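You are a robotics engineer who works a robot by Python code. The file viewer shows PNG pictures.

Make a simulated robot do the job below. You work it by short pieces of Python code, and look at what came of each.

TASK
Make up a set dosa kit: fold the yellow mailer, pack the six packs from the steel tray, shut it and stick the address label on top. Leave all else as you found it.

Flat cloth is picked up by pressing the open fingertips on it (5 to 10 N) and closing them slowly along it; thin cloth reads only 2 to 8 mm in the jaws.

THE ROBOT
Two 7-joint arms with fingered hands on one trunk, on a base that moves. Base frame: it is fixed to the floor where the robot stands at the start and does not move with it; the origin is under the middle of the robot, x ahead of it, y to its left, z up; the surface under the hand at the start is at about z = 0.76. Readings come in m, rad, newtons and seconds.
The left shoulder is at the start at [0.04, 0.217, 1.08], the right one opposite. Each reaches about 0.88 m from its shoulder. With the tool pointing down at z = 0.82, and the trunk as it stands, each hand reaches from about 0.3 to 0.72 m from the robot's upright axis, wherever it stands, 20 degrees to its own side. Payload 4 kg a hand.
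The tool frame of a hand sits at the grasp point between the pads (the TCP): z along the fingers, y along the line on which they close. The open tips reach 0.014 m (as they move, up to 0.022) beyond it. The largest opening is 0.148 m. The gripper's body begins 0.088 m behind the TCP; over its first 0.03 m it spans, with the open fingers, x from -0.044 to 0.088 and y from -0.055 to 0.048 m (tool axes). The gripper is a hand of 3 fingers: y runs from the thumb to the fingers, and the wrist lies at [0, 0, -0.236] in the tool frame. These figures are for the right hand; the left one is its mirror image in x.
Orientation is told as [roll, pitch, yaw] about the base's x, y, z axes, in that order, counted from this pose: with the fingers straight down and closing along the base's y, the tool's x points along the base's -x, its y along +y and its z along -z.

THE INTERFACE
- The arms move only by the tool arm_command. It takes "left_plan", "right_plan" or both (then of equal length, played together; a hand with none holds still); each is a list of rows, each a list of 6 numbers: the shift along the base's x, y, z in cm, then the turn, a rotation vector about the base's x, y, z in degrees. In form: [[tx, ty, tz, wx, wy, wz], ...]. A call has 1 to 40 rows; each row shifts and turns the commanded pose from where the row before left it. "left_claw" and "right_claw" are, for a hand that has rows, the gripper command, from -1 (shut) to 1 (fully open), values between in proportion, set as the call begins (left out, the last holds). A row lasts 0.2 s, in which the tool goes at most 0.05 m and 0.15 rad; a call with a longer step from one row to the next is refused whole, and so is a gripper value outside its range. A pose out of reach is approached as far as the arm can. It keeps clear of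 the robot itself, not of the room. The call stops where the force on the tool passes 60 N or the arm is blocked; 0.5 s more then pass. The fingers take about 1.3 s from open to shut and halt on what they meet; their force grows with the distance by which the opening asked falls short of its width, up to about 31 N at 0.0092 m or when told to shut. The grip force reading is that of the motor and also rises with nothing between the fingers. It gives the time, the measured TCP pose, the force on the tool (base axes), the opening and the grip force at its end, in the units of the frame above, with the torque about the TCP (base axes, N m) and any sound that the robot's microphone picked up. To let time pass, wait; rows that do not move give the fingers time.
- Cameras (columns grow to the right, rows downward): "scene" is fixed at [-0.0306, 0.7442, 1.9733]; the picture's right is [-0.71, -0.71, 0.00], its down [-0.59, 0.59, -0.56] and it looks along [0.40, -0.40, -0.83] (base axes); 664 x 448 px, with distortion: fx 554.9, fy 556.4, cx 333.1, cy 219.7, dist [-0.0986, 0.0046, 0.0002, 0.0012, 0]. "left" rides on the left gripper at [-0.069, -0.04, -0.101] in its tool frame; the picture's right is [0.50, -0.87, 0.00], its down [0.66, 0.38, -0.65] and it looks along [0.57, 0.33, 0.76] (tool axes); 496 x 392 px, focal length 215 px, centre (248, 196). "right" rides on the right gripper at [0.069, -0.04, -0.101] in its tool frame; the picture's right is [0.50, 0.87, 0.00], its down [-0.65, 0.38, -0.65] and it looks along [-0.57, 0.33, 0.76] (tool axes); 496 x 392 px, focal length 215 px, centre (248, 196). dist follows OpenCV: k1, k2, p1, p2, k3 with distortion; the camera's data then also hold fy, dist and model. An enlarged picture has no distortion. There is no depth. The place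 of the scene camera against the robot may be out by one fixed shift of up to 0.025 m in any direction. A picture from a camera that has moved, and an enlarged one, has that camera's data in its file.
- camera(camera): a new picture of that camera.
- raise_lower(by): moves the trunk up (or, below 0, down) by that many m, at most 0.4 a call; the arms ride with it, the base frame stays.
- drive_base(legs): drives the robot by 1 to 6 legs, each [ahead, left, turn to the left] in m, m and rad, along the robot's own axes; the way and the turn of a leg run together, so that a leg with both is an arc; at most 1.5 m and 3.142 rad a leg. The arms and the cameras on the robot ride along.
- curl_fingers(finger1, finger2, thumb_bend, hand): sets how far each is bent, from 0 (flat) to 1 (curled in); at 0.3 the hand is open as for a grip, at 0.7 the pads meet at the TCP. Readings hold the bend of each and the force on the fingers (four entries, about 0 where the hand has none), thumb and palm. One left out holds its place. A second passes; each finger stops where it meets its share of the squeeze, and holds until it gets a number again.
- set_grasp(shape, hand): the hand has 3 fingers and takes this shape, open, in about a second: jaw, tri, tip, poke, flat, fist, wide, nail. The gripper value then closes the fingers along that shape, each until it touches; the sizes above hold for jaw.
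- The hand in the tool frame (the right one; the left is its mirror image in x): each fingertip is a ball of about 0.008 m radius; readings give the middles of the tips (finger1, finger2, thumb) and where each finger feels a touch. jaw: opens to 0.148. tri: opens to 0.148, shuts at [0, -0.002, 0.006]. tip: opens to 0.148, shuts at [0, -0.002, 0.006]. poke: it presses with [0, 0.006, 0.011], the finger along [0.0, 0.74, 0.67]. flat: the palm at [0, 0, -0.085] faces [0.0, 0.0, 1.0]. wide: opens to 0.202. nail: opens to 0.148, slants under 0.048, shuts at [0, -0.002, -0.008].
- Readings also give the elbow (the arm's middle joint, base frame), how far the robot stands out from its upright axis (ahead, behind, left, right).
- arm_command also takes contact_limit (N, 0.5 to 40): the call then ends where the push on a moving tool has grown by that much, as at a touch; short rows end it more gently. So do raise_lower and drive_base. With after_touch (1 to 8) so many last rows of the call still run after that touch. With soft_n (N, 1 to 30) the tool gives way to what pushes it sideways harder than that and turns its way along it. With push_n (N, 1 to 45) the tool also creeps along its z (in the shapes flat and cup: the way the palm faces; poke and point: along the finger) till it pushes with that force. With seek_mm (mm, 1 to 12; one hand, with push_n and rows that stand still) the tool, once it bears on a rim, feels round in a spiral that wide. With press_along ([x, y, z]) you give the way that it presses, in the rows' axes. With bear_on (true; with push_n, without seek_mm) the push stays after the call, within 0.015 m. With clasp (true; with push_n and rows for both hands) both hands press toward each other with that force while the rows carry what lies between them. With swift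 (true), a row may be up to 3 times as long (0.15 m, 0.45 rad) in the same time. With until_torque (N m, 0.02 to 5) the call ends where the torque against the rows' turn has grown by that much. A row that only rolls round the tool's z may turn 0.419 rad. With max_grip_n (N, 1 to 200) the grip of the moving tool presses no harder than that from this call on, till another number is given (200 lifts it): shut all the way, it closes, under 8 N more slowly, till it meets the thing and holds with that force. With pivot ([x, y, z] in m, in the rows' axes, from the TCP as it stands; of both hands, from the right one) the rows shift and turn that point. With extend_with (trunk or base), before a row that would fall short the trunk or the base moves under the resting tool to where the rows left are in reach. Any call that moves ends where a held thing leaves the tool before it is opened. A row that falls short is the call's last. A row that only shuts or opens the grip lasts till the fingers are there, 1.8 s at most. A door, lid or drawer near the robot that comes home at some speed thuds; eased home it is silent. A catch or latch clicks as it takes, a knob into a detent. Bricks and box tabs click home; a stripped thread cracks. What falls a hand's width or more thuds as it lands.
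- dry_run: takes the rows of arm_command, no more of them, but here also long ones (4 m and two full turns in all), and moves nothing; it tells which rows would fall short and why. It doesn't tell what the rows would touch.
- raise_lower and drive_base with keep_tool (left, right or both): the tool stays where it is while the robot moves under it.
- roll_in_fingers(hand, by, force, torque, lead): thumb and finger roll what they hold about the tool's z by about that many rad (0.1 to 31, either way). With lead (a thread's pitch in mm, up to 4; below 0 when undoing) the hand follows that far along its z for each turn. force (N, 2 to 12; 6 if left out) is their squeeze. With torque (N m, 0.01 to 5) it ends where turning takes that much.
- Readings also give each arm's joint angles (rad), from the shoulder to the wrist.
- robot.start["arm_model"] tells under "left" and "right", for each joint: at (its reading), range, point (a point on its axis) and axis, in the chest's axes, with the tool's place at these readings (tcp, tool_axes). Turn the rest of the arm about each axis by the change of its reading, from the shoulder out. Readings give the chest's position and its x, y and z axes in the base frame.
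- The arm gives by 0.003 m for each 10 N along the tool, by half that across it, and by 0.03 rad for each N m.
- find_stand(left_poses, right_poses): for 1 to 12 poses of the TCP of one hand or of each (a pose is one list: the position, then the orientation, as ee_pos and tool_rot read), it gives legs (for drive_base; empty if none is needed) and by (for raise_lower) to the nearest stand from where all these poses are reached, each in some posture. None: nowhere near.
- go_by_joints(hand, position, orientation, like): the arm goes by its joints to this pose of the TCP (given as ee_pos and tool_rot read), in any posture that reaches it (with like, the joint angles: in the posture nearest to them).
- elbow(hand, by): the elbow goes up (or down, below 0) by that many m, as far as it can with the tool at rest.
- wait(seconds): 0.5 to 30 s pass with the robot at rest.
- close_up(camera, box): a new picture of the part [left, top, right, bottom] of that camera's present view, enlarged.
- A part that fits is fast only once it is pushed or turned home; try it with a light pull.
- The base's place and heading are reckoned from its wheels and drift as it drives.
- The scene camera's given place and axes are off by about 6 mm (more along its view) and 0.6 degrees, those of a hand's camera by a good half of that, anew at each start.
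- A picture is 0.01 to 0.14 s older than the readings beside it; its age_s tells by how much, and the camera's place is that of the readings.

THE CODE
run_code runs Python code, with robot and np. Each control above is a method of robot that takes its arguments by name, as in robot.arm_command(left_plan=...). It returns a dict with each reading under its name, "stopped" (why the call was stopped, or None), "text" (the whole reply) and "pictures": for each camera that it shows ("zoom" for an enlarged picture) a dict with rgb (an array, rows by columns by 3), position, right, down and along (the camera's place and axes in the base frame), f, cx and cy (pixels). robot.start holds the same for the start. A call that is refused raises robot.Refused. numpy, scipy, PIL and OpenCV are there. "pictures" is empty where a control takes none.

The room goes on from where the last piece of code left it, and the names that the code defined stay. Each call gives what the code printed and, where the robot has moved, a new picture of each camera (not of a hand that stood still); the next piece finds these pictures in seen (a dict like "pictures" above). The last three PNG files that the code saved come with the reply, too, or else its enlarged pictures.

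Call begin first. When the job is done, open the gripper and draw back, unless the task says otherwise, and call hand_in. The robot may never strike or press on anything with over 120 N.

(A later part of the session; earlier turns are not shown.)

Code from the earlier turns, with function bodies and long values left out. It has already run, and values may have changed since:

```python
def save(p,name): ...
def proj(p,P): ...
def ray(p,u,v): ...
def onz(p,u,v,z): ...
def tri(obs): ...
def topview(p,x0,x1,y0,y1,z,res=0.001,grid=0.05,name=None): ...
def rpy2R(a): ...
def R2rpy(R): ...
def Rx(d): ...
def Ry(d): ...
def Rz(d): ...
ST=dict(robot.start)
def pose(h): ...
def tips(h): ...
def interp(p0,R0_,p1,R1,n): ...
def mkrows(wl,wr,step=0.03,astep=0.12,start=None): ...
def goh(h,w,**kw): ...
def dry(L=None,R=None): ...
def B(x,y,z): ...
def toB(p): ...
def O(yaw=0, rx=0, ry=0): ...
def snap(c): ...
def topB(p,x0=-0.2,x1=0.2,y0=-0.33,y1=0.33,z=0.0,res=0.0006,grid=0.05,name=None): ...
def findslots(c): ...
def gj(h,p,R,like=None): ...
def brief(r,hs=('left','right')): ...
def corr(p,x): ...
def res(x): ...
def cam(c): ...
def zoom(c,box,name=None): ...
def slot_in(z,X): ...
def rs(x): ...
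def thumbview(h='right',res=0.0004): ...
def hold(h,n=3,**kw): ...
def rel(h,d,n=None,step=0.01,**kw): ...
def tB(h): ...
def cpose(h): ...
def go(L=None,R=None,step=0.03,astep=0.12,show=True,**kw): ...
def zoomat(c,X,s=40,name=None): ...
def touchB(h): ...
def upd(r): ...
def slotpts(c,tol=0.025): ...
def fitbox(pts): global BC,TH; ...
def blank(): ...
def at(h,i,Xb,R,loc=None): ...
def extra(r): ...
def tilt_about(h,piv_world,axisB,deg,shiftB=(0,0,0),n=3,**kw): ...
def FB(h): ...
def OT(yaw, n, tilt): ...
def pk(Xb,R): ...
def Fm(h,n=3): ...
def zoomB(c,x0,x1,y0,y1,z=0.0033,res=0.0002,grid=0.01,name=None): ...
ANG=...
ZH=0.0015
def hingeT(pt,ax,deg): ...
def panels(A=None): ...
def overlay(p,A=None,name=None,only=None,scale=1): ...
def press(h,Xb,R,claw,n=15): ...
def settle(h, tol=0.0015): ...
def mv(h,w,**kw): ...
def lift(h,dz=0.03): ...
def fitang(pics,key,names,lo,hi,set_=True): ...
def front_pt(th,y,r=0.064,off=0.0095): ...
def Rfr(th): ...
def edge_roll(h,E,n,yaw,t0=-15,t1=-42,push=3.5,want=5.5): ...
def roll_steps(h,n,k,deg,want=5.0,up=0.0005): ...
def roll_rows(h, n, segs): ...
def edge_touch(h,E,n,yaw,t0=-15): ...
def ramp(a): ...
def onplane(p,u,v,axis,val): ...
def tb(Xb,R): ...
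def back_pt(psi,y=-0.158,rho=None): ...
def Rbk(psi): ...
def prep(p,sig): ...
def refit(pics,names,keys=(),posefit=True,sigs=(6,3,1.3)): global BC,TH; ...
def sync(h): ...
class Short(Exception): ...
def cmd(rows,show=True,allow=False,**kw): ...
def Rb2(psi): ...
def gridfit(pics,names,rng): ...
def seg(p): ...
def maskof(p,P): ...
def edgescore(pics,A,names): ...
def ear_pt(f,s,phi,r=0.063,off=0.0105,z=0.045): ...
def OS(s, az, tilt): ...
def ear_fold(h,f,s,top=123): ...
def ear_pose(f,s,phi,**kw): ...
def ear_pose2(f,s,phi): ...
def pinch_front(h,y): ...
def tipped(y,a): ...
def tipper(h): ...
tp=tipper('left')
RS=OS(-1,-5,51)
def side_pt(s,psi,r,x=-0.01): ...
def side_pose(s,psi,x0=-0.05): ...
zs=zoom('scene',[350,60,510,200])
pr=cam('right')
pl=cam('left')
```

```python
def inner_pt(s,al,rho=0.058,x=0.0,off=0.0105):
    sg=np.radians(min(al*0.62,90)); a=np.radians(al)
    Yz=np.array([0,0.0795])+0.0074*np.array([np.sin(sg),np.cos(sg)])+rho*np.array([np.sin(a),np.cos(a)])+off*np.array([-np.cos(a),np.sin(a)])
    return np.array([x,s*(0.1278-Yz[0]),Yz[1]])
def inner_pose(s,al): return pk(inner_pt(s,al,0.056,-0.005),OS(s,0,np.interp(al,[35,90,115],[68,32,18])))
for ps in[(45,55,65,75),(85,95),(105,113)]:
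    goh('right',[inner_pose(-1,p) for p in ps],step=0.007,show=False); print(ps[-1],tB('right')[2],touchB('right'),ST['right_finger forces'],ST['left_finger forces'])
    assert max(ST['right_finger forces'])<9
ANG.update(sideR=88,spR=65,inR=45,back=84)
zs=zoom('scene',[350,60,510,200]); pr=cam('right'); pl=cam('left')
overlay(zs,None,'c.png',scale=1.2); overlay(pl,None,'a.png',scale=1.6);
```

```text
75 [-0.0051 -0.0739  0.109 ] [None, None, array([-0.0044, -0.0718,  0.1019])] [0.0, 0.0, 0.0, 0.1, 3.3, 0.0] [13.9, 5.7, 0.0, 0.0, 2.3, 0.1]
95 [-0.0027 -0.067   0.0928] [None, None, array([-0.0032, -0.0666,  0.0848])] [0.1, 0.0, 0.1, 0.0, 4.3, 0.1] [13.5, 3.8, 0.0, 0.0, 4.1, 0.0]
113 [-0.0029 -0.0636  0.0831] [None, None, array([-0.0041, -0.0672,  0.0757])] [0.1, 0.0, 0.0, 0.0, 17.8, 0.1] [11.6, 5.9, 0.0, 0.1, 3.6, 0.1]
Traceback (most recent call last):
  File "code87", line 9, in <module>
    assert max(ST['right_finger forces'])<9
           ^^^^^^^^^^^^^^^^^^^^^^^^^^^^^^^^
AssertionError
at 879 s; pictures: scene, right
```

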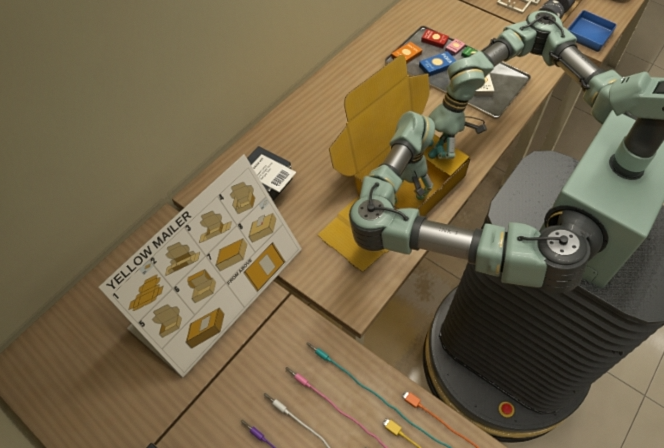

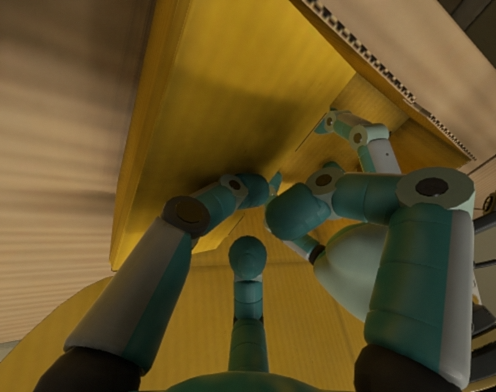

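```python
goh('right',[inner_pose(-1,p) for p in(105,98)],step=0.005,show=False); print(tB('right')[2],ST['right_finger forces'])
zoomat('right',B(-0.082,-0.09,0.079),75,'a.png'); zoomat('scene',B(-0.06,-0.1,0.079),28,'b.png'); zoomat('left',B(0.03,-0.11,0.06),70,'c.png');
```

```text
[-0.0044 -0.0684  0.0839] [0.0, 0.1, 0.0, 0.1, 7.6, 0.0]
at 880 s; pictures: scene, right, a.png, b.png, c.png
```

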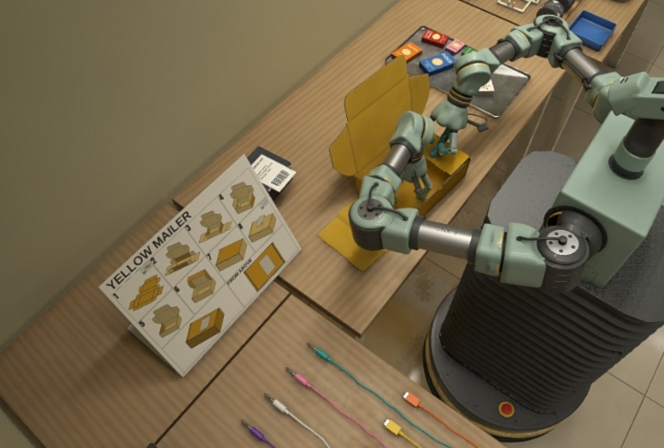

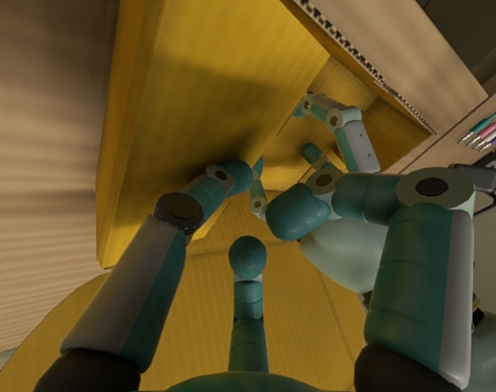

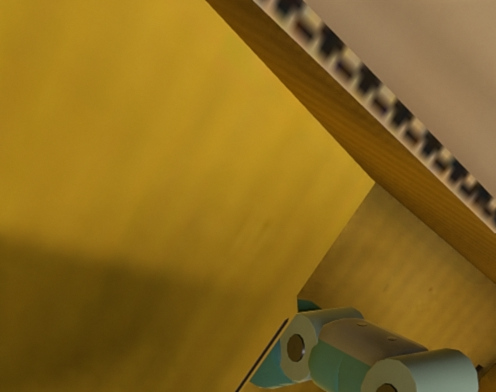

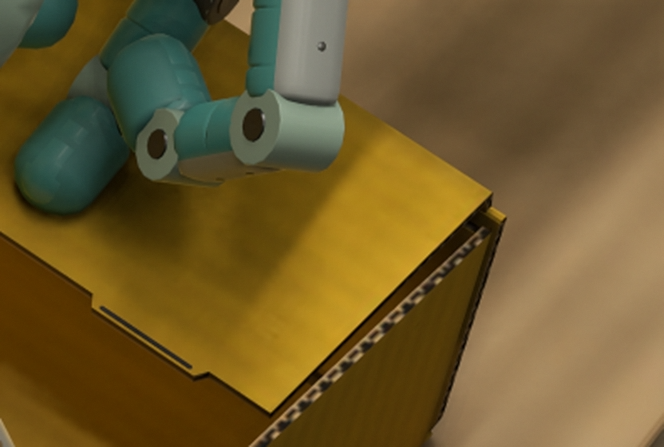

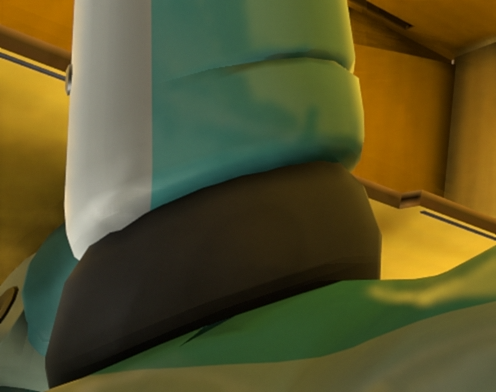

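```python
zs=zoom('scene',[290,45,520,275]); fitang([zs],'back',['lid','tuck','wingL','wingR'],70,92)
zoomat('right',B(0.085,-0.12,0.078),50,'a.png'); zoomat('left',B(0.06,-0.125,0.05),45,'c.png'); print(ST['left_finger forces'],ST['left_contact_force'],ST['right_contact_force'],touchB('left'))
```

```text
back [(np.float64(77.5), 6326)]
[12.4, 3.7, 0.1, 0.0, 6.0, 0.0] [-1.5, -0.1, 21.7] [0.9, 4.9, 6.7] [array([-0.0382,  0.0199,  0.004 ]), array([0.0336, 0.0142, 0.0047]), array([0.0013, 0.0773, 0.0041])]
at 880 s; pictures: a.png, c.png
```

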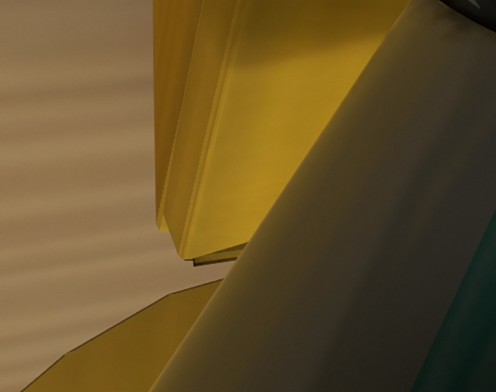

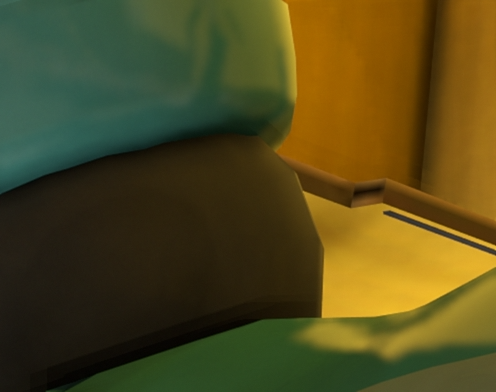

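```python
rel('right',[0,0.002,0.004],step=0.003,show=False); print(tB('right')[2],ST['right_finger forces'],np.round(Fm('right'),1))
lift('left',0.03); mv('left',[(B(-0.005,0.045,0.125),O(180)),(B(0.02,0.11,0.13),O(180,0,-12))],left_claw=-0.45)
print(tB('right')[2],ST['right_finger forces'])
zs=zoom('scene',[290,45,520,275]); pl=cam('left'); pr=cam('right')
ANG.update(sideR=90,spR=50,inR=45,earBL=86)
refit([zs,pl],['front','back','wingL','wingR','lid','inL','tuck','earBL','earFL'],keys=('back','earBL','earFL'),sigs=(3,1.3))
overlay(pl,None,'a.png',scale=1.6);
```

```text
[-0.0047 -0.0678  0.0868] [0.0, 0.1, 0.0, 0.0, 1.8, 0.0] [ 0.2 -0.8  1.4]
[-0.0033 -0.0645  0.0879] [0.0, 0.0, 0.1, 0.0, 0.8, 0.1]
refit shift mm [-1.7 -1.1] dth 0.14 {'back': np.float64(77.0), 'earBL': np.float64(88.3), 'earFL': np.float64(90.6)}
at 889 s; pictures: scene, left, a.png
```

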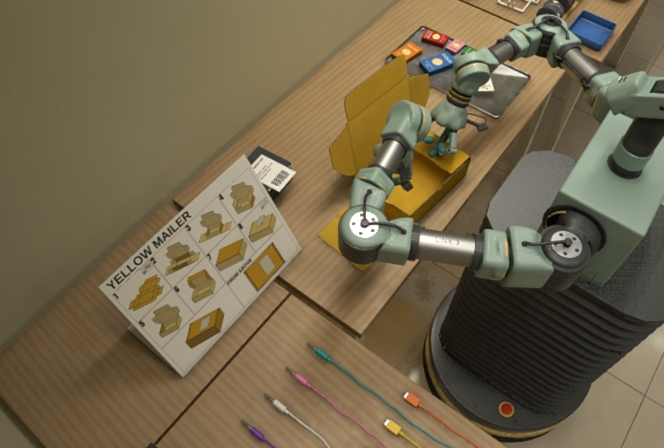

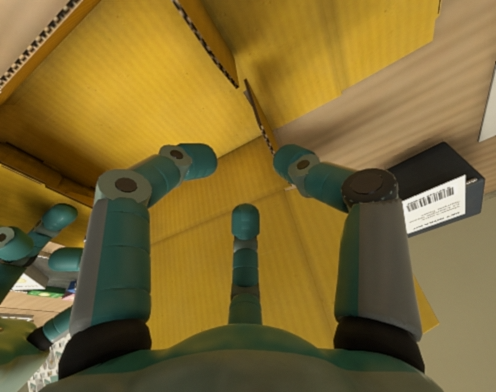

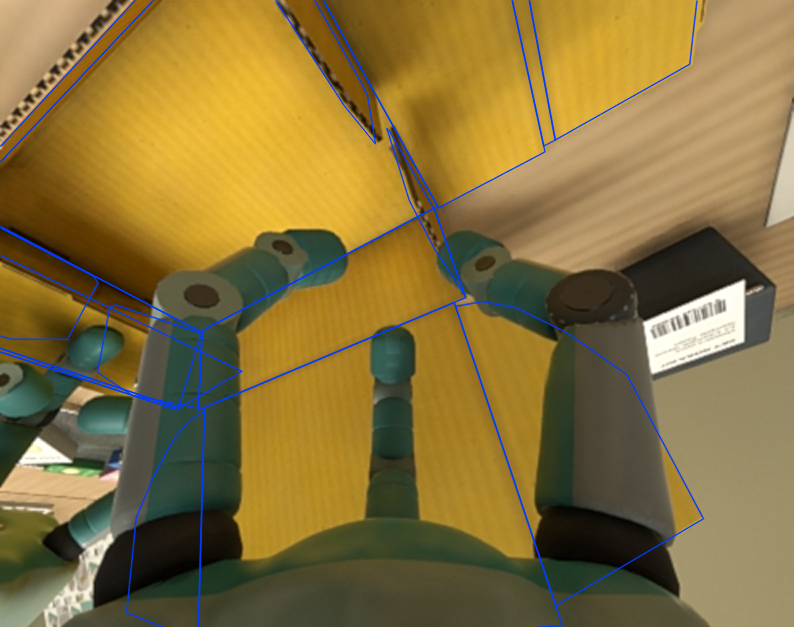

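```python
def earpt(th,u=0.058,v=0.052,y=0.1255):
    t=np.radians(th); return np.array([0.0843+v*np.cos(t)-u*np.sin(t),y,ZH+v*np.sin(t)+u*np.cos(t)])
def earpose(th): R=O(180,0,-12-(th-77)*0.4); return (B(*earpt(th))-R@np.array([0,0,0.006]),R)
mv('left',[(B(0.033,0.1255,0.11),O(180,0,-12)),earpose(77)],step=0.012)
hold('left',6,left_claw=-1,max_grip_n=20)
goh('left',[earpose(t) for t in(81,85,88,90)],step=0.003,show=False); print(np.round(Fm('left'),1),tB('left'),ST['right_finger forces'])
ANG['back']=89
zs=zoom('scene',[290,45,520,275]); refit([zs],['front','back','wingL','wingR','lid','inL','tuck'],keys=('back',),sigs=(3,1.3)); overlay(zs,None,'a.png',scale=1.2);
```

```text
t=895.5 stop=None
 l B=[0.0382 0.125  0.0712] rpy=[ -0.3  11.7 180. ] F=[ 0.2  0.1 -0.6] T=[0.02, -0.01, 0.0] w=0.0043 gf=19.9 ff=[0.0, 19.4, 0.0, 0.0, 18.3, 0.0]
[0.2 0.1 2.2] [[0.0216 0.1203 0.0537]
 [0.0316 0.1201 0.0569]
 [0.0268 0.132  0.0551]] [0.0, 0.1, 0.0, 0.1, 0.9, 0.0]
refit shift mm [ 1.2 -0.8] dth 0.80 {'back': np.float64(88.7)}
at 898 s; pictures: scene, left, a.png
```

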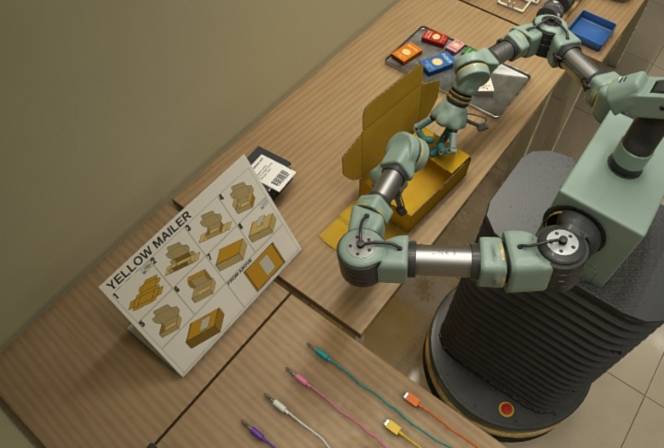

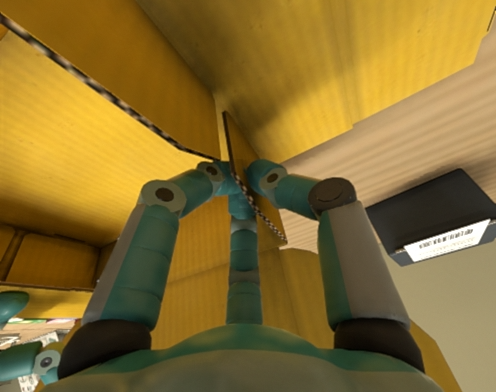

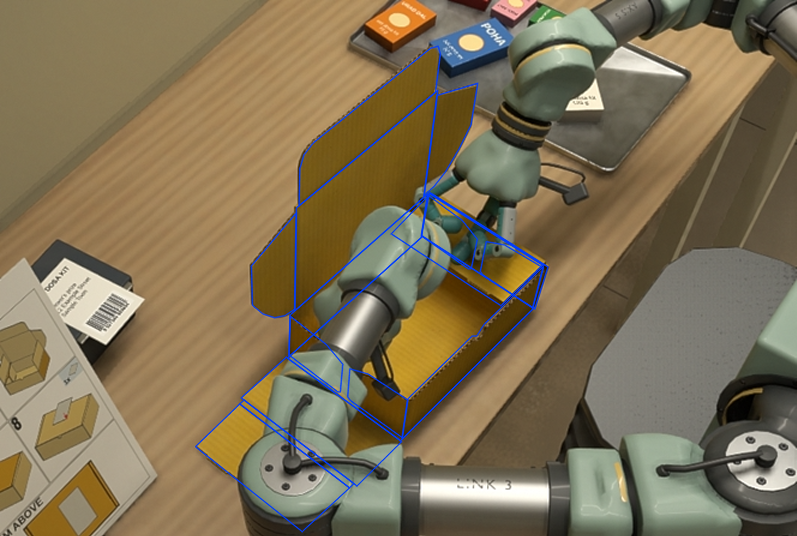

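```python
def inner_pose(s,al): return pk(inner_pt(s,al,0.056,-0.008),OS(s,0,np.interp(al,[35,90,115,140],[68,32,15,-8])))
sync('right')
for p in (100,107,114,121,128,135):
    goh('right',inner_pose(-1,p),step=0.005,show=False); print(p,tB('right')[2],touchB('right'),ST['right_finger forces'],np.round(FB('right'),1),np.round(FB('left'),1))
    if max(ST['right_finger forces'])>8: break
zoomat('scene',B(-0.03,-0.1,0.06),45,'b.png'); zoomat('left',B(0.0,-0.11,0.05),80,'c.png');
```

```text
100 [-0.0095 -0.0669  0.0812] [None, None, array([-0.0076, -0.0685,  0.0733])] [0.0, 0.1, 0.1, 0.1, 1.2, 0.1] [0.  0.6 2.3] [0.  0.4 2.6]
107 [-0.0104 -0.0669  0.075 ] [None, None, array([-0.0096, -0.0686,  0.0686])] [0.0, 0.0, 0.0, 0.0, 1.3, 0.1] [-1.2  0.7  2.2] [-0.5  0.3  1.7]
114 [-0.0102 -0.0671  0.0683] [None, None, array([-0.009 , -0.0899,  0.0699])] [0.0, 0.0, 0.0, 0.1, 1.9, 0.0] [-1.3  0.6  2.3] [ 0.4 -0.   1.3]
121 [-0.0097 -0.0706  0.0616] [None, None, array([-0.0079, -0.0944,  0.0652])] [0.0, 0.0, 0.1, 0.0, 2.2, 0.0] [-0.2  0.9  1.9] [-0.4  0.8  2.3]
128 [-0.009  -0.0715  0.0546] [None, None, array([-0.0072, -0.0753,  0.0488])] [0.1, 0.0, 0.0, 0.0, 1.3, 0.0] [-0.4 -0.5  1.8] [-0.5  0.6  2.7]
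135 [-0.0086 -0.075   0.0496] [None, None, array([-0.0087, -0.0795,  0.0432])] [0.0, 0.0, 0.0, 0.0, 2.4, 0.0] [-0.   1.6  2.7] [0.2 0.7 2. ]
at 905 s; pictures: scene, right, b.png, c.png
```

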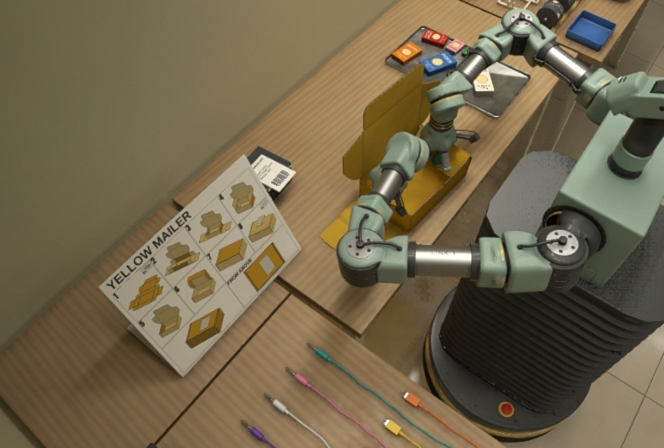

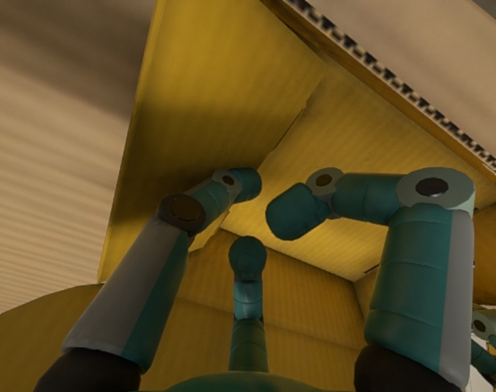

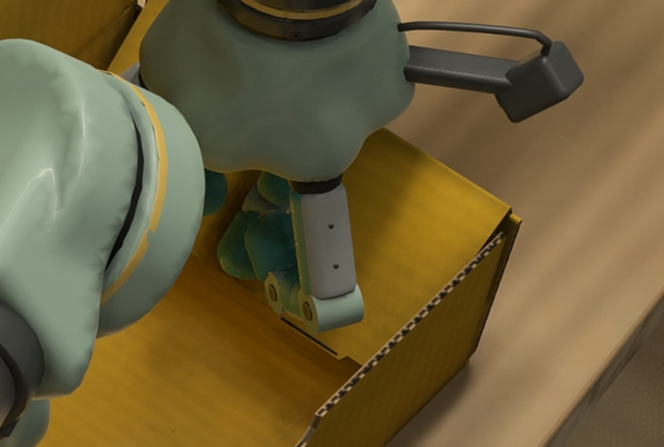

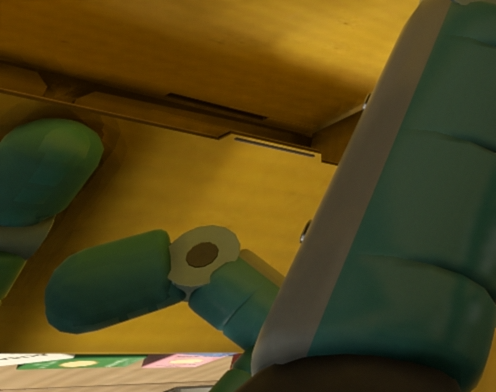

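```python
hold('right',15,show=False)
for p in (125,112,100,88,76,64,52,40):
    goh('right',inner_pose(-1,p),step=0.007,show=False); print(p,ST['right_finger forces'][4])
    if ST['right_finger forces'][4]<0.15: break
rel('right',[0,-0.02,0.04],show=False)
mv('right',(B(-0.03,-0.2,0.2),O(0,25,0)))
upd(robot.set_grasp(shape='jaw',hand='right'))
zs=zoom('scene',[370,80,510,200]); pr=cam('right'); pl=cam('left')
gridfit([zs,pr,pl],['sideR','spR','inR'],dict(sideR=range(60,93,4),spR=range(30,75,10),inR=range(10,70,6)))
refit([zs,pr,pl],['sideR','spR','inR'],keys=('sideR','spR','inR'),sigs=(2,1.3),posefit=False)
overlay(zs,None,'a.png',scale=1.2); overlay(pr,None,'b.png',scale=1.4);
```

```text
125 0.8
112 0.4
100 0.4
88 0.1
[(-4366, (60, 60, 46)), (-4796, (60, 70, 34)), (-4907, (64, 40, 64))]
refit shift mm None dth 0.00 {'sideR': np.float64(60.8), 'spR': np.float64(58.7), 'inR': np.float64(45.6)}
at 916 s; pictures: scene, right, a.png, b.png
```

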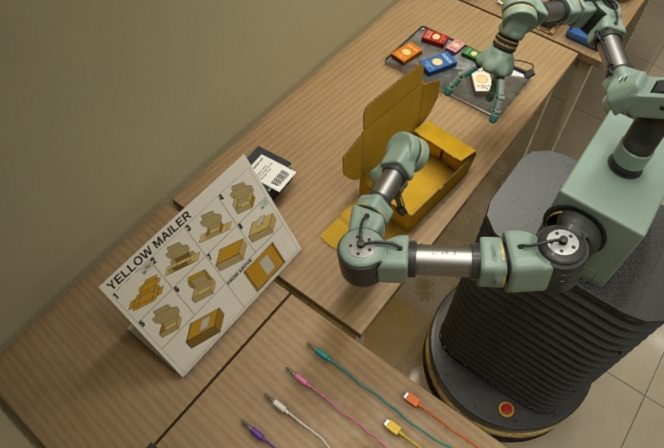

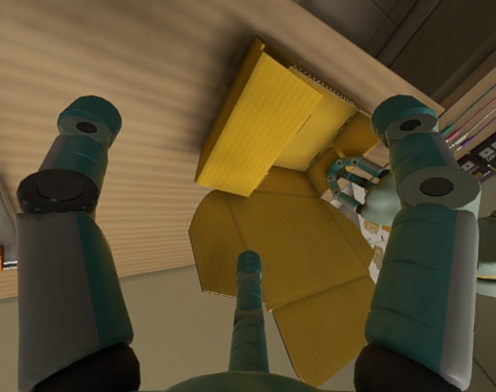

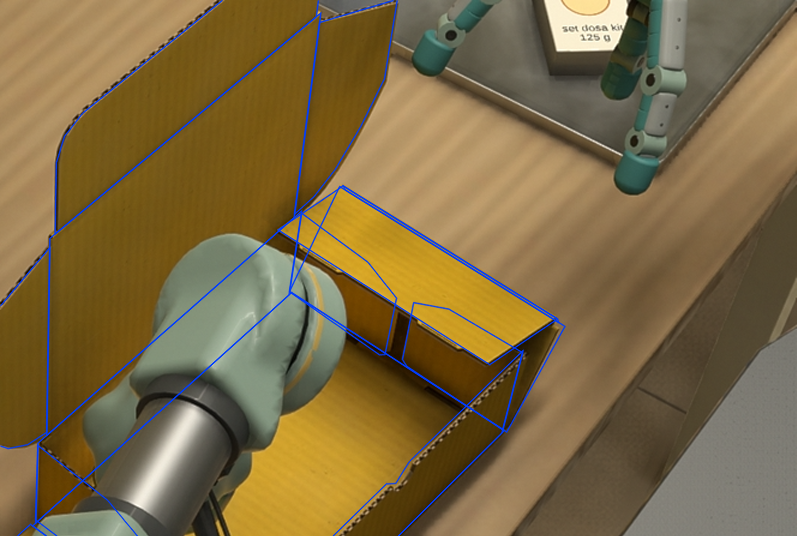

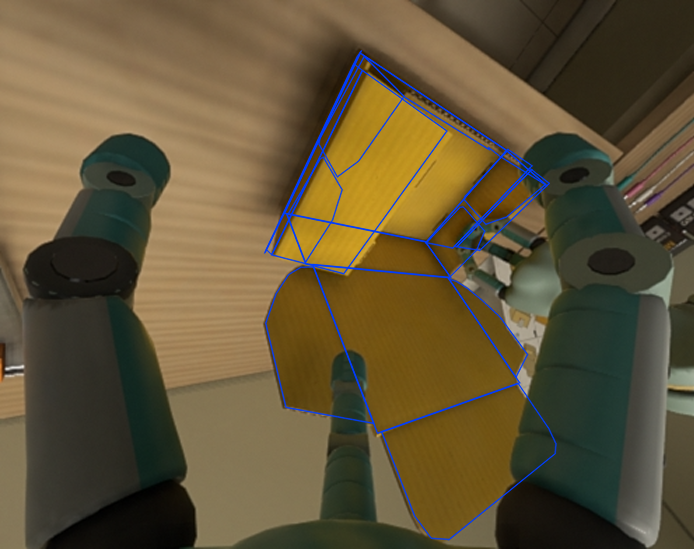

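```python
upd(robot.wait(seconds=30));upd(robot.wait(seconds=30)); print(ST['left_contact_force'])
hold('left',4,left_claw=-0.45,show=False)
rel('left',[-0.012,0,0.07],show=False)
mv('left',[(B(-0.005,0.04,0.13),O(180)),(B(-0.005,0.035,0.06),O(180))],left_claw=-0.2)
press('left',(-0.005,0.035),O(180),-0.2,20)
zs=zoom('scene',[290,45,520,275]); pr=cam('right'); pl=cam('left')
refit([zs,pr,pl],['front','back','wingL','wingR','lid','inL','tuck','inR','sideR'],keys=('back','sideR','inR'),sigs=(3,1.3)); overlay(pr,None,'a.png',scale=1.4)
def roll_state(s,be,al,rt,rho=0.056,x=-0.004,gap=0.0):
    b=np.radians(be); a=np.radians(al); rel_=al+90-be; sg=np.radians(min(rel_*0.57,90)+be-90)
    top=np.array([-np.cos(b),np.sin(b)])*0.078+[0,ZH]
    F=top+0.0074*np.array([np.sin(sg),np.cos(sg)])+rho*np.array([np.sin(a),np.cos(a)])+(0.0105+gap)*np.array([-np.cos(a),np.sin(a)])
    T=np.array([-np.cos(b),np.sin(b)])*rt+[0,ZH]+(0.0112+gap)*np.array([-np.sin(b),-np.cos(b)])
    d=F-T; sep=np.linalg.norm(d); tilt=np.degrees(np.arctan2(d[1],d[0])); r=sep/1.5
    R=OS(s,0,tilt); claw=float(np.clip((2*r-0.016)/0.148*2-1,-1,1))
    return (B(x,s*(0.1278-T[0]),T[1])-R@np.array([0,-r,0.006]),R),claw,tilt,sep
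for st in[(61,75,0.05),(75,80,0.05),(89,90,0.05),(90,115,0.045),(90,140,0.036),(90,160,0.028),(90,180,0.024)]: print(st,np.round(roll_state(-1,*st)[1:],3))
```

```text
[-0.5, -0.1, 1.0]
left holds [[-0.0352, 0.0157, 0.012], [0.0286, 0.0158, 0.0127], [-0.0037, 0.0726, 0.0131]] [-0.3  1.8 21.5]
refit shift mm [-1.6 -2.3] dth 0.53 {'back': np.float64(82.7), 'sideR': np.float64(63.1), 'inR': np.float64(45.1)}
(61, 75, 0.05) [ 0.219 49.897  0.08 ]
(75, 80, 0.05) [ 0.28  42.159  0.083]
(89, 90, 0.05) [ 0.305 30.9    0.084]
(90, 115, 0.045) [ 0.159 16.681  0.076]
(90, 140, 0.036) [-0.082  6.534  0.063]
(90, 160, 0.028) [-0.358  1.165  0.048]
(90, 180, 0.024) [-0.691 -3.932  0.029]
at 992 s; pictures: scene, right, left, a.png
```

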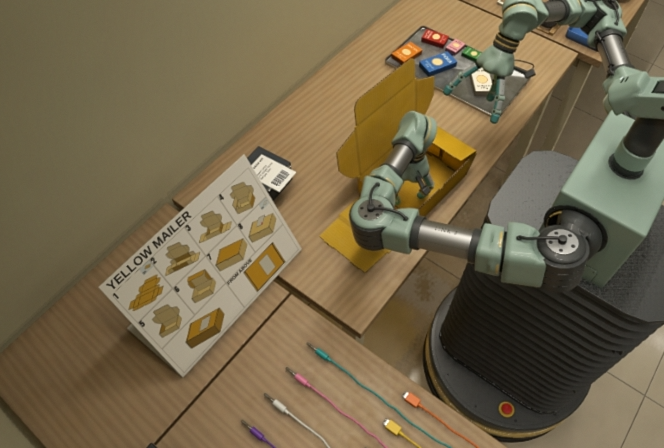

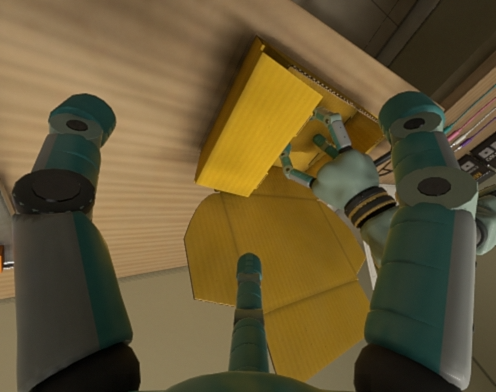

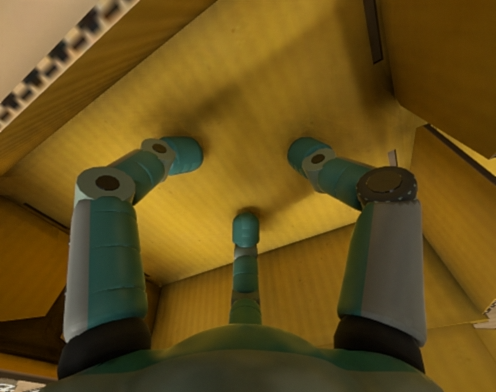

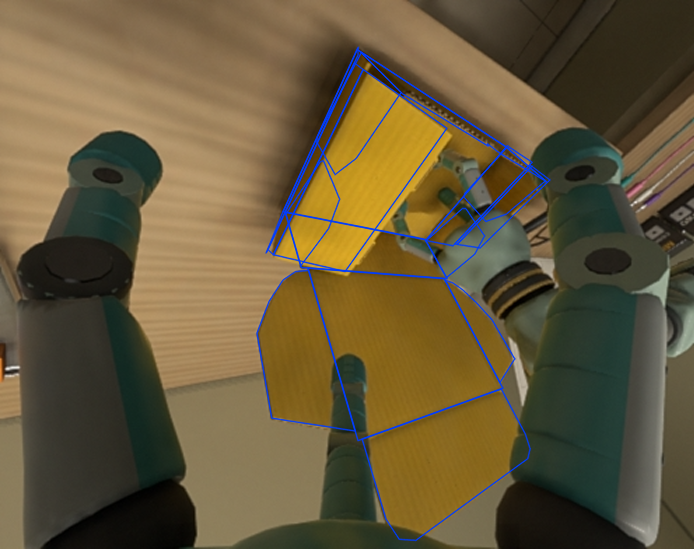

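```python
def roll_to(h,s,st,lim=9,**kw):
    P,c,t,sep=roll_state(s,*st,**kw)
    goh(h,P,step=0.005,show=False,**{h+'_claw':c}); print(st,np.round(FB(h),1),ST[h+'_finger forces'],ST[h+'_grip_width'],extra(ST))
    return max(ST[h+'_finger forces'])<lim
P,c,_,_=roll_state(-1,62,75,0.05,gap=0.007)
mv('right',(P[0]-P[1][:,2]*0.06,P[1]),right_claw=c,max_grip_n=15)
mv('right',P,step=0.01); print(tB('right'),ST['right_finger forces'])
for st in[(63,75,0.05),(72,78,0.05),(81,82,0.05),(88,87,0.05),(89,95,0.05),(89.5,104,0.048),(90,115,0.045)]:
    if not roll_to('right',-1,st): break
zs=zoom('scene',[290,45,520,275]); fitang([zs],'back',['lid','tuck','wingL','wingR'],75,92); zoomat('scene',B(-0.03,-0.1,0.06),45,'b.png');
```

```text
[[-0.0548 -0.1108  0.1081]
 [ 0.0495 -0.1108  0.1071]
 [-0.0024 -0.1667  0.037 ]] [0.0, 0.1, 0.1, 0.1, 0.0, 0.1]
(63, 75, 0.05) [-0.  -0.7 -0.2] [0.2, 0.4, 0.1, 0.0, 0.4, 0.1] 0.0687 
(72, 78, 0.05) [-0.7 -0.6  0. ] [0.2, 0.0, 0.0, 0.0, 0.0, 0.1] 0.095 
(81, 82, 0.05) [-0.5 -0.9 -0.7] [0.0, 0.0, 0.0, 0.0, 0.8, 0.0] 0.097 
(88, 87, 0.05) [-0.8 -1.4  1.2] [0.0, 0.0, 0.0, 0.0, 1.2, 0.1] 0.0974 
(89, 95, 0.05) [ 1.5 -0.5  1. ] [0.5, 0.1, 0.0, 0.0, 0.1, 0.0] 0.0948 
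(89.5, 104, 0.048) [-0.3 -4.6  0.5] [0.1, 0.4, 0.0, 0.1, 5.1, 0.0] 0.0667 
(90, 115, 0.045) [-0.3  0.8  1.2] [0.2, 0.6, 0.1, 0.1, 0.1, 0.0] 0.0867 
back [(np.float64(83.0), 4898)]
at 1011 s; pictures: scene, right, b.png
```

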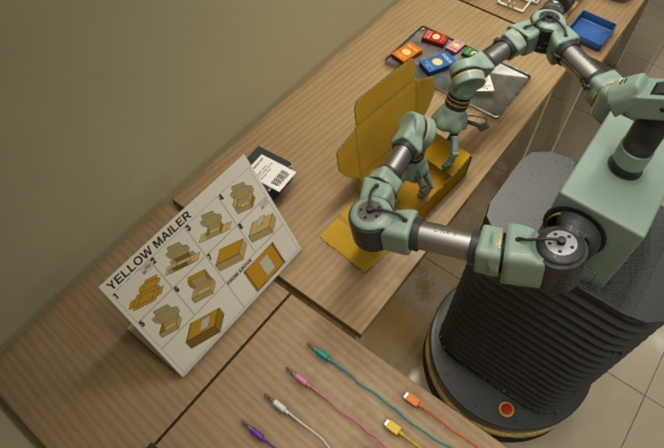

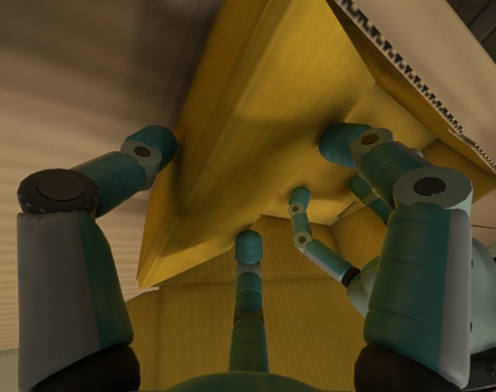

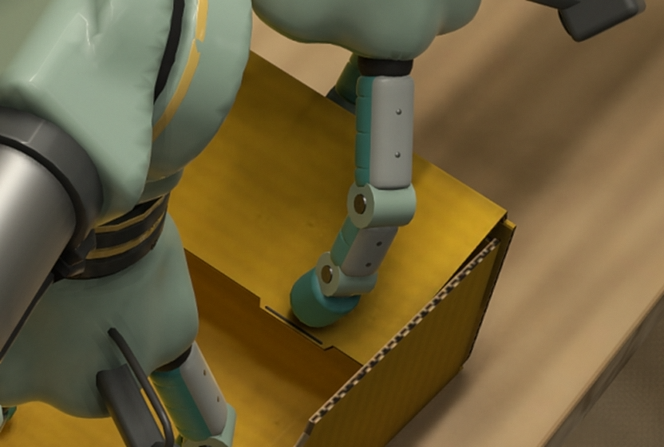

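```python
print(tB('right'),ST['right_fingertips'])
for st in[(90,125,0.042),(90,135,0.038),(90,145,0.034),(90,155,0.031),(90,163,0.029),(90,170,0.028)]:
    if not roll_to('right',-1,st,lim=12,rho=0.053): break
print(tB('right'))
zoomat('left',B(0.04,-0.115,0.01),60,'c.png'); zoomat('scene',B(-0.03,-0.1,0.04),45,'b.png');
```

```text
[[-0.0462 -0.0648  0.0692]
 [ 0.0434 -0.065   0.0682]
 [-0.0014 -0.1393  0.0466]] [[0.0455, 0.0267, 0.0059], [-0.0441, 0.0263, 0.0065], [0.0006, -0.0511, 0.0056]]
(90, 125, 0.042) [-0.1 -5.1  1.9] [0.7, 0.5, 0.0, 0.0, 5.5, 0.1] 0.0559 
(90, 135, 0.038) [0.3 2.4 0.7] [0.8, 0.6, 0.1, 0.1, 0.0, 0.1] 0.0717 
(90, 145, 0.034) [-1.6 -3.4  2.2] [0.7, 0.9, 0.0, 0.1, 4.4, 0.0] 0.0463 
(90, 155, 0.031) [ 0.4  1.7 -0.1] [1.2, 0.4, 0.1, 0.0, 0.1, 0.0] 0.0528 
(90, 163, 0.029) [-0.7  0.   1.6] [2.6, 2.0, 0.1, 0.1, 4.4, 0.0] 0.0361 
(90, 170, 0.028) [0.9 2.2 2.7] [2.1, 1.8, 0.0, 0.1, 1.0, 0.1] 0.034 
[[-0.0202 -0.0995  0.0312]
 [ 0.0154 -0.1007  0.031 ]
 [-0.0025 -0.1358  0.0303]]
at 1018 s; pictures: scene, right, c.png, b.png
```

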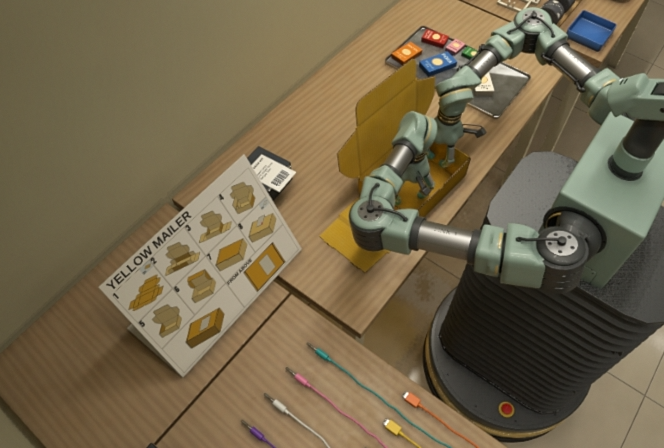

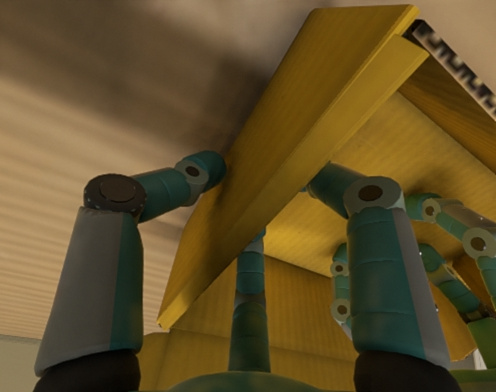

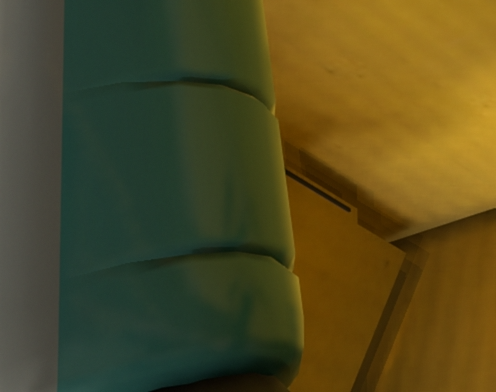

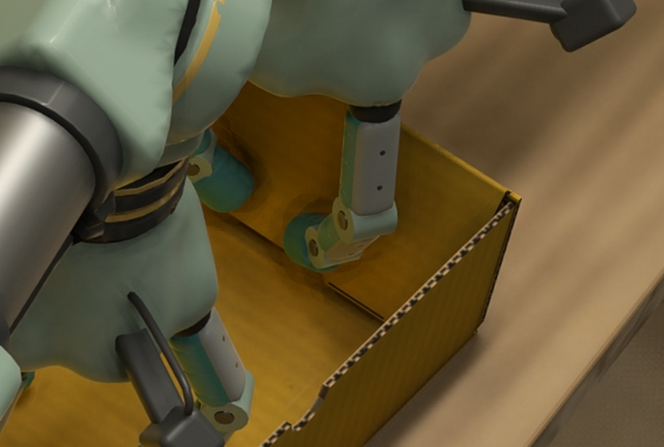

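```python
r=goh('right',(B(-0.002,-0.1195,0.034),O(0)),step=0.002,right_claw=-0.8,max_grip_n=15); r=hold('right',4); print(tB('right'))
r=hold('right',5,right_claw=-1,max_grip_n=20); print(tB('right'))
zoomat('left',B(0.04,-0.115,0.01),60,'c.png'); zoomat('scene',B(-0.03,-0.1,0.04),45,'b.png');
```

```text
t=1019.5 stop=None
 r B=[-0.0018 -0.1198  0.0328] rpy=[ 0.2 -0.1  0.3] F=[-3.1  3.4  0.1] T=[0.03, -0.01, -0.02] w=0.0215 gf=15.0 ff=[7.7, 7.7, 0.0, 0.0, 10.7, 0.1]
t=1020.8 stop=None
 r B=[-0.0017 -0.1202  0.0328] rpy=[ 0.1 -0.1  0.2] F=[-3.   3.4  0.2] T=[-0.04, 0.02, 0.0] w=0.0200 gf=15.0 ff=[7.7, 8.3, 0.0, 0.0, 12.0, 0.0]
[[-0.009  -0.1126  0.0305]
 [ 0.0049 -0.1139  0.0308]
 [-0.0013 -0.1336  0.0293]]
t=1022.0 stop=None
 r B=[-0.0016 -0.1204  0.0326] rpy=[ 0.1 -0.1  0.2] F=[-3.2  2.5  0.4] T=[0.0, -0.02, -0.01] w=0.0189 gf=19.8 ff=[11.2, 12.3, 0.1, 0.0, 17.5, 0.0]
[[-0.0081 -0.1147  0.0309]
 [ 0.005  -0.1141  0.0306]
 [-0.0012 -0.1338  0.0291]]
at 1022 s; pictures: scene, right, c.png, b.png
```

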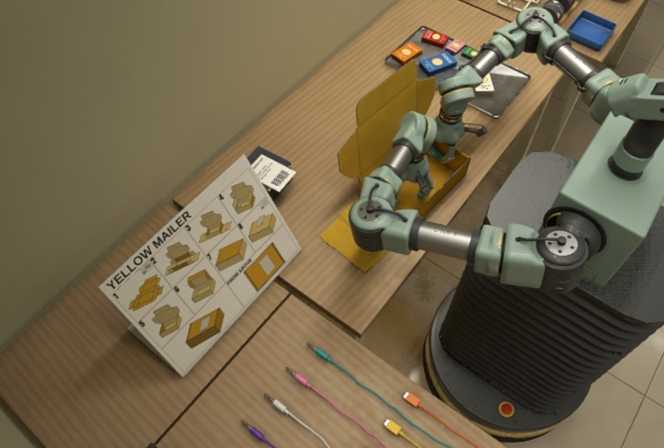

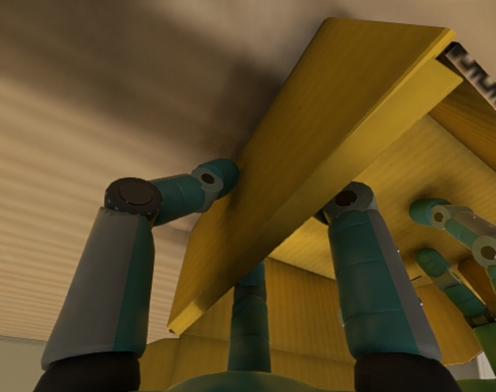

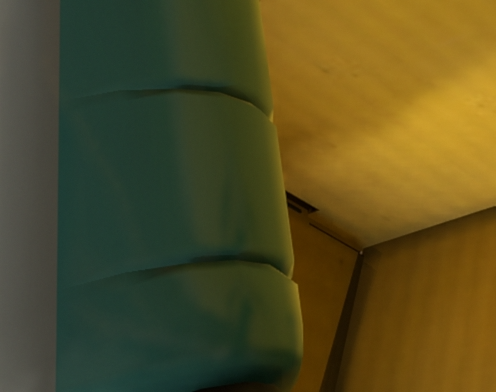

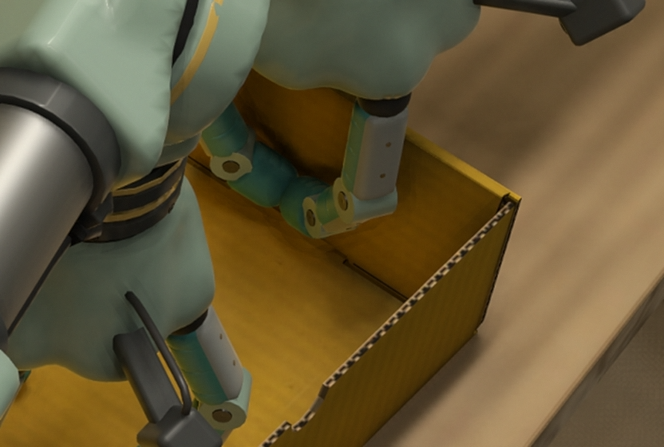

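```python
zoomat('left',B(0.06,-0.121,0.004),22,'c.png'); zoomat('scene',B(-0.045,-0.121,0.005),14,'b.png'); zoomat('right',B(-0.083,-0.124,0.078),40,'a.png'); print(r['text'][-600:])
```

```text
0057, 0.0017], [-0.0067, 0.0062, 0.002], [-0.0004, -0.0135, 0.0035]]
right_touch: [[0.0045, 0.0004, 0.0033], [-0.0045, 0.0012, 0.0036], [-0.0005, -0.0085, 0.0034]]
right_joint angles: [1.621, 0.515, -1.792, 1.955, -2.098, 1.639, 2.602]
right_elbow: [0.4356, -0.447, 1.0855]
right joints allow a turn about the tool's z of: [0.873, -5.76]
trunk travel left (down, up): [-0.248, 0.258]
robot x, y, heading: [0.0233, -0.1245, 0.131]
stands out: [0.52, 0.276, 0.381, 0.438]
chest position: [0.0224, -0.126, 1.0746]
chest axes: [[0.9917, 0.1282, -0.0025], [-0.1282, 0.9918, 0.0001], [0.0025, 0.0002, 1.0]]
at 1022 s; pictures: c.png, b.png, a.png
```

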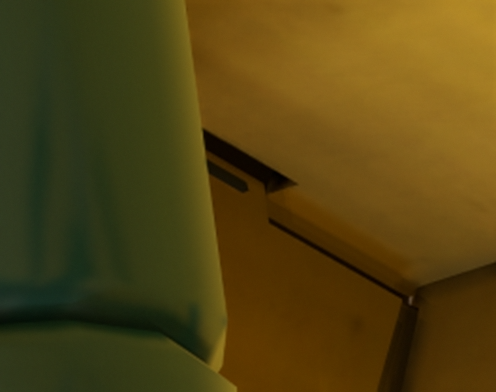

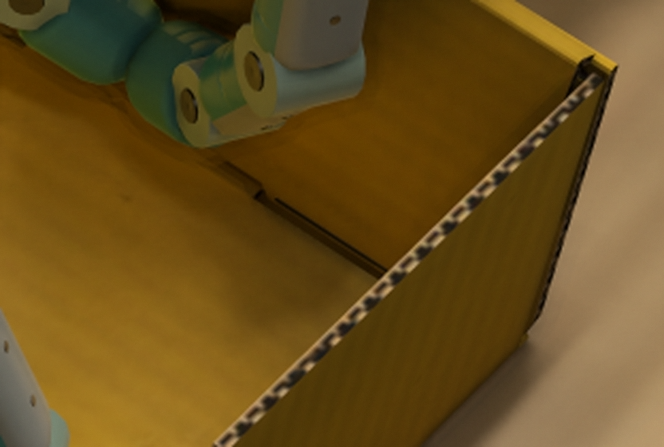

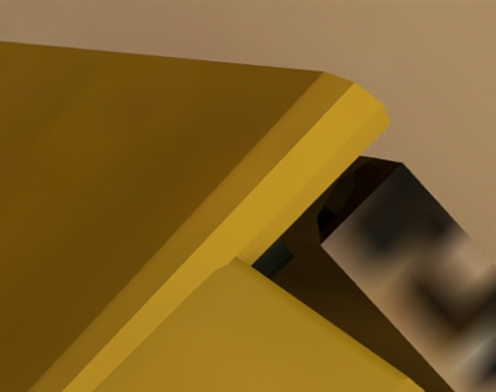

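```python
lift('left',0.03); mv('left',[(B(-0.005,0.045,0.125),O(180)),(B(0.02,0.11,0.13),O(180,0,-12))],left_claw=-0.45)
zs=zoom('scene',[290,45,520,275]); pl=cam('left')
ANG.update(sideR=90,spR=70,inR=110,back=83)
refit([zs,pl],['front','back','wingL','wingR','lid','inL','tuck','earBL','earFL'],keys=('back','earBL'),sigs=(3,1.3))
th=ANG['back']; print(ANG['earBL'])
mv('left',[(B(0.03,0.1255,0.11),O(180,0,-12)),earpose(th)],step=0.012)
hold('left',6,left_claw=-1,max_grip_n=20,show=False)
goh('left',[earpose(t) for t in((th+90.5)/2,90.5)],step=0.003); print(np.round(Fm('left'),1),ST['right_finger forces'])
zoomat('left',B(0.045,-0.121,0.004),25,'c.png'); zoomat('scene',B(-0.045,-0.121,0.005),14,'b.png');
```

```text
refit shift mm [1.  0.6] dth -0.40 {'back': np.float64(84.1), 'earBL': np.float64(87.7)}
87.73380350048325
t=1038.0 stop=None
 l B=[0.0252 0.1226 0.0636] rpy=[   0.3   18.3 -179.9] F=[2.6 1.4 7.9] T=[0.04, 0.01, 0.04] w=0.0008 gf=20.2 ff=[24.3, 0.0, 0.0, 0.0, 22.6, 0.1]
[4.2 0.3 8.5] [12.4, 12.8, 0.0, 0.0, 23.3, 0.2]
at 1039 s; pictures: scene, left, c.png, b.png
```

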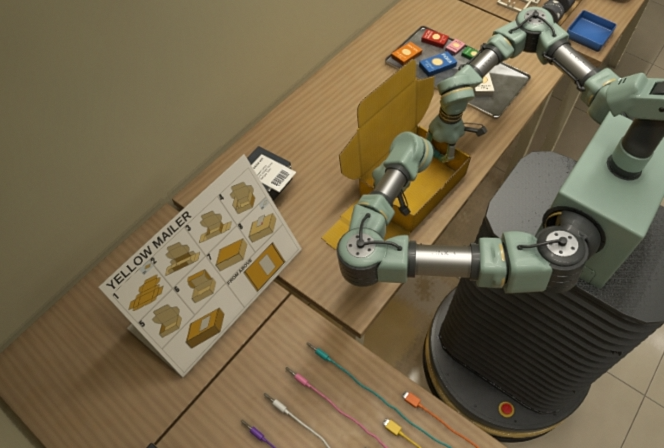

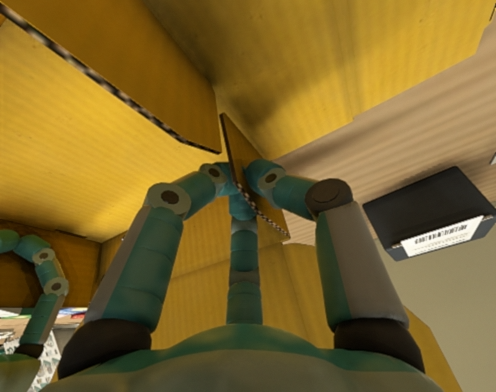

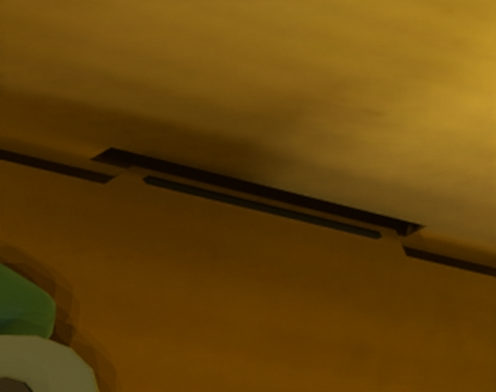

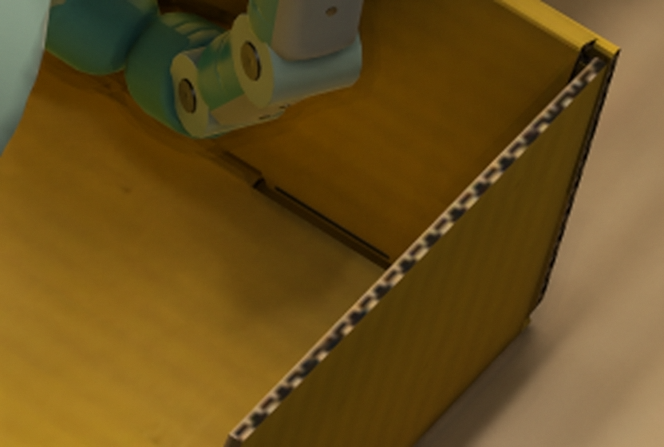

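```python
hold('right',8,right_claw=-1,max_grip_n=5); print(np.round(Fm('left'),1),tB('right'))
zoomat('left',B(0.045,-0.121,0.004),25,'c.png'); zs=zoom('scene',[290,45,520,275]); fitang([zs],'back',['lid','tuck','wingL','wingR'],75,95)
```

```text
t=1041.1 stop=None
 r B=[ 0.0002 -0.1204  0.0333] rpy=[ 0.1 -0.1  0.6] F=[-0.5 -1.6  3.2] T=[-0.05, -0.02, -0.03] w=0.0185 gf=5.5 ff=[1.6, 2.1, 0.0, 0.0, 5.2, 0.0]
[ 3.8 -0.2  6.3] [[-0.0101 -0.1145  0.0298]
 [ 0.0099 -0.1144  0.029 ]
 [ 0.0003 -0.1351  0.0287]]
back [(np.float64(85.0), 5516)]
at 1042 s; pictures: scene, c.png
```

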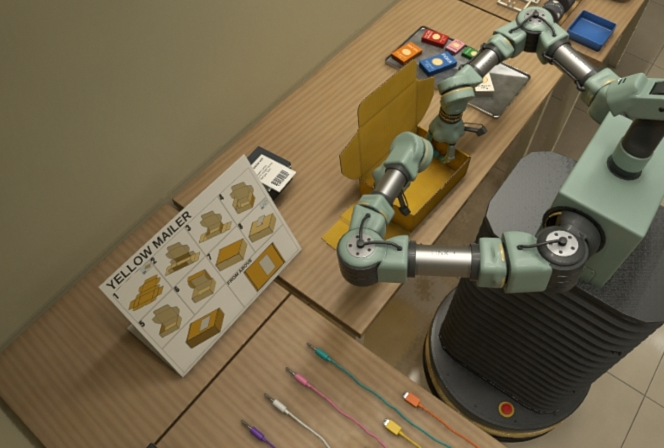

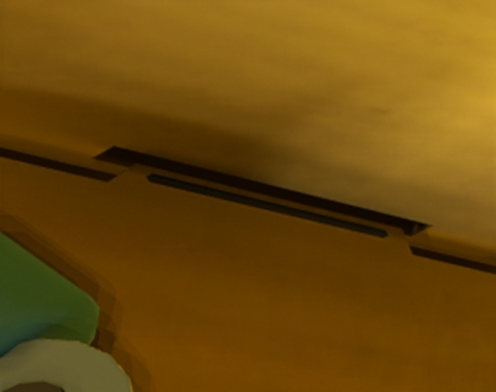

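```python
zoomat('right',B(0.087,-0.127,0.06),30,'a.png'); zoomat('left',B(0.085,-0.121,0.045),42,'c.png'); zoomat('left',B(0.03,0.123,0.008),60,'b.png');
```

```text
at 1042 s; pictures: a.png, c.png, b.png
```

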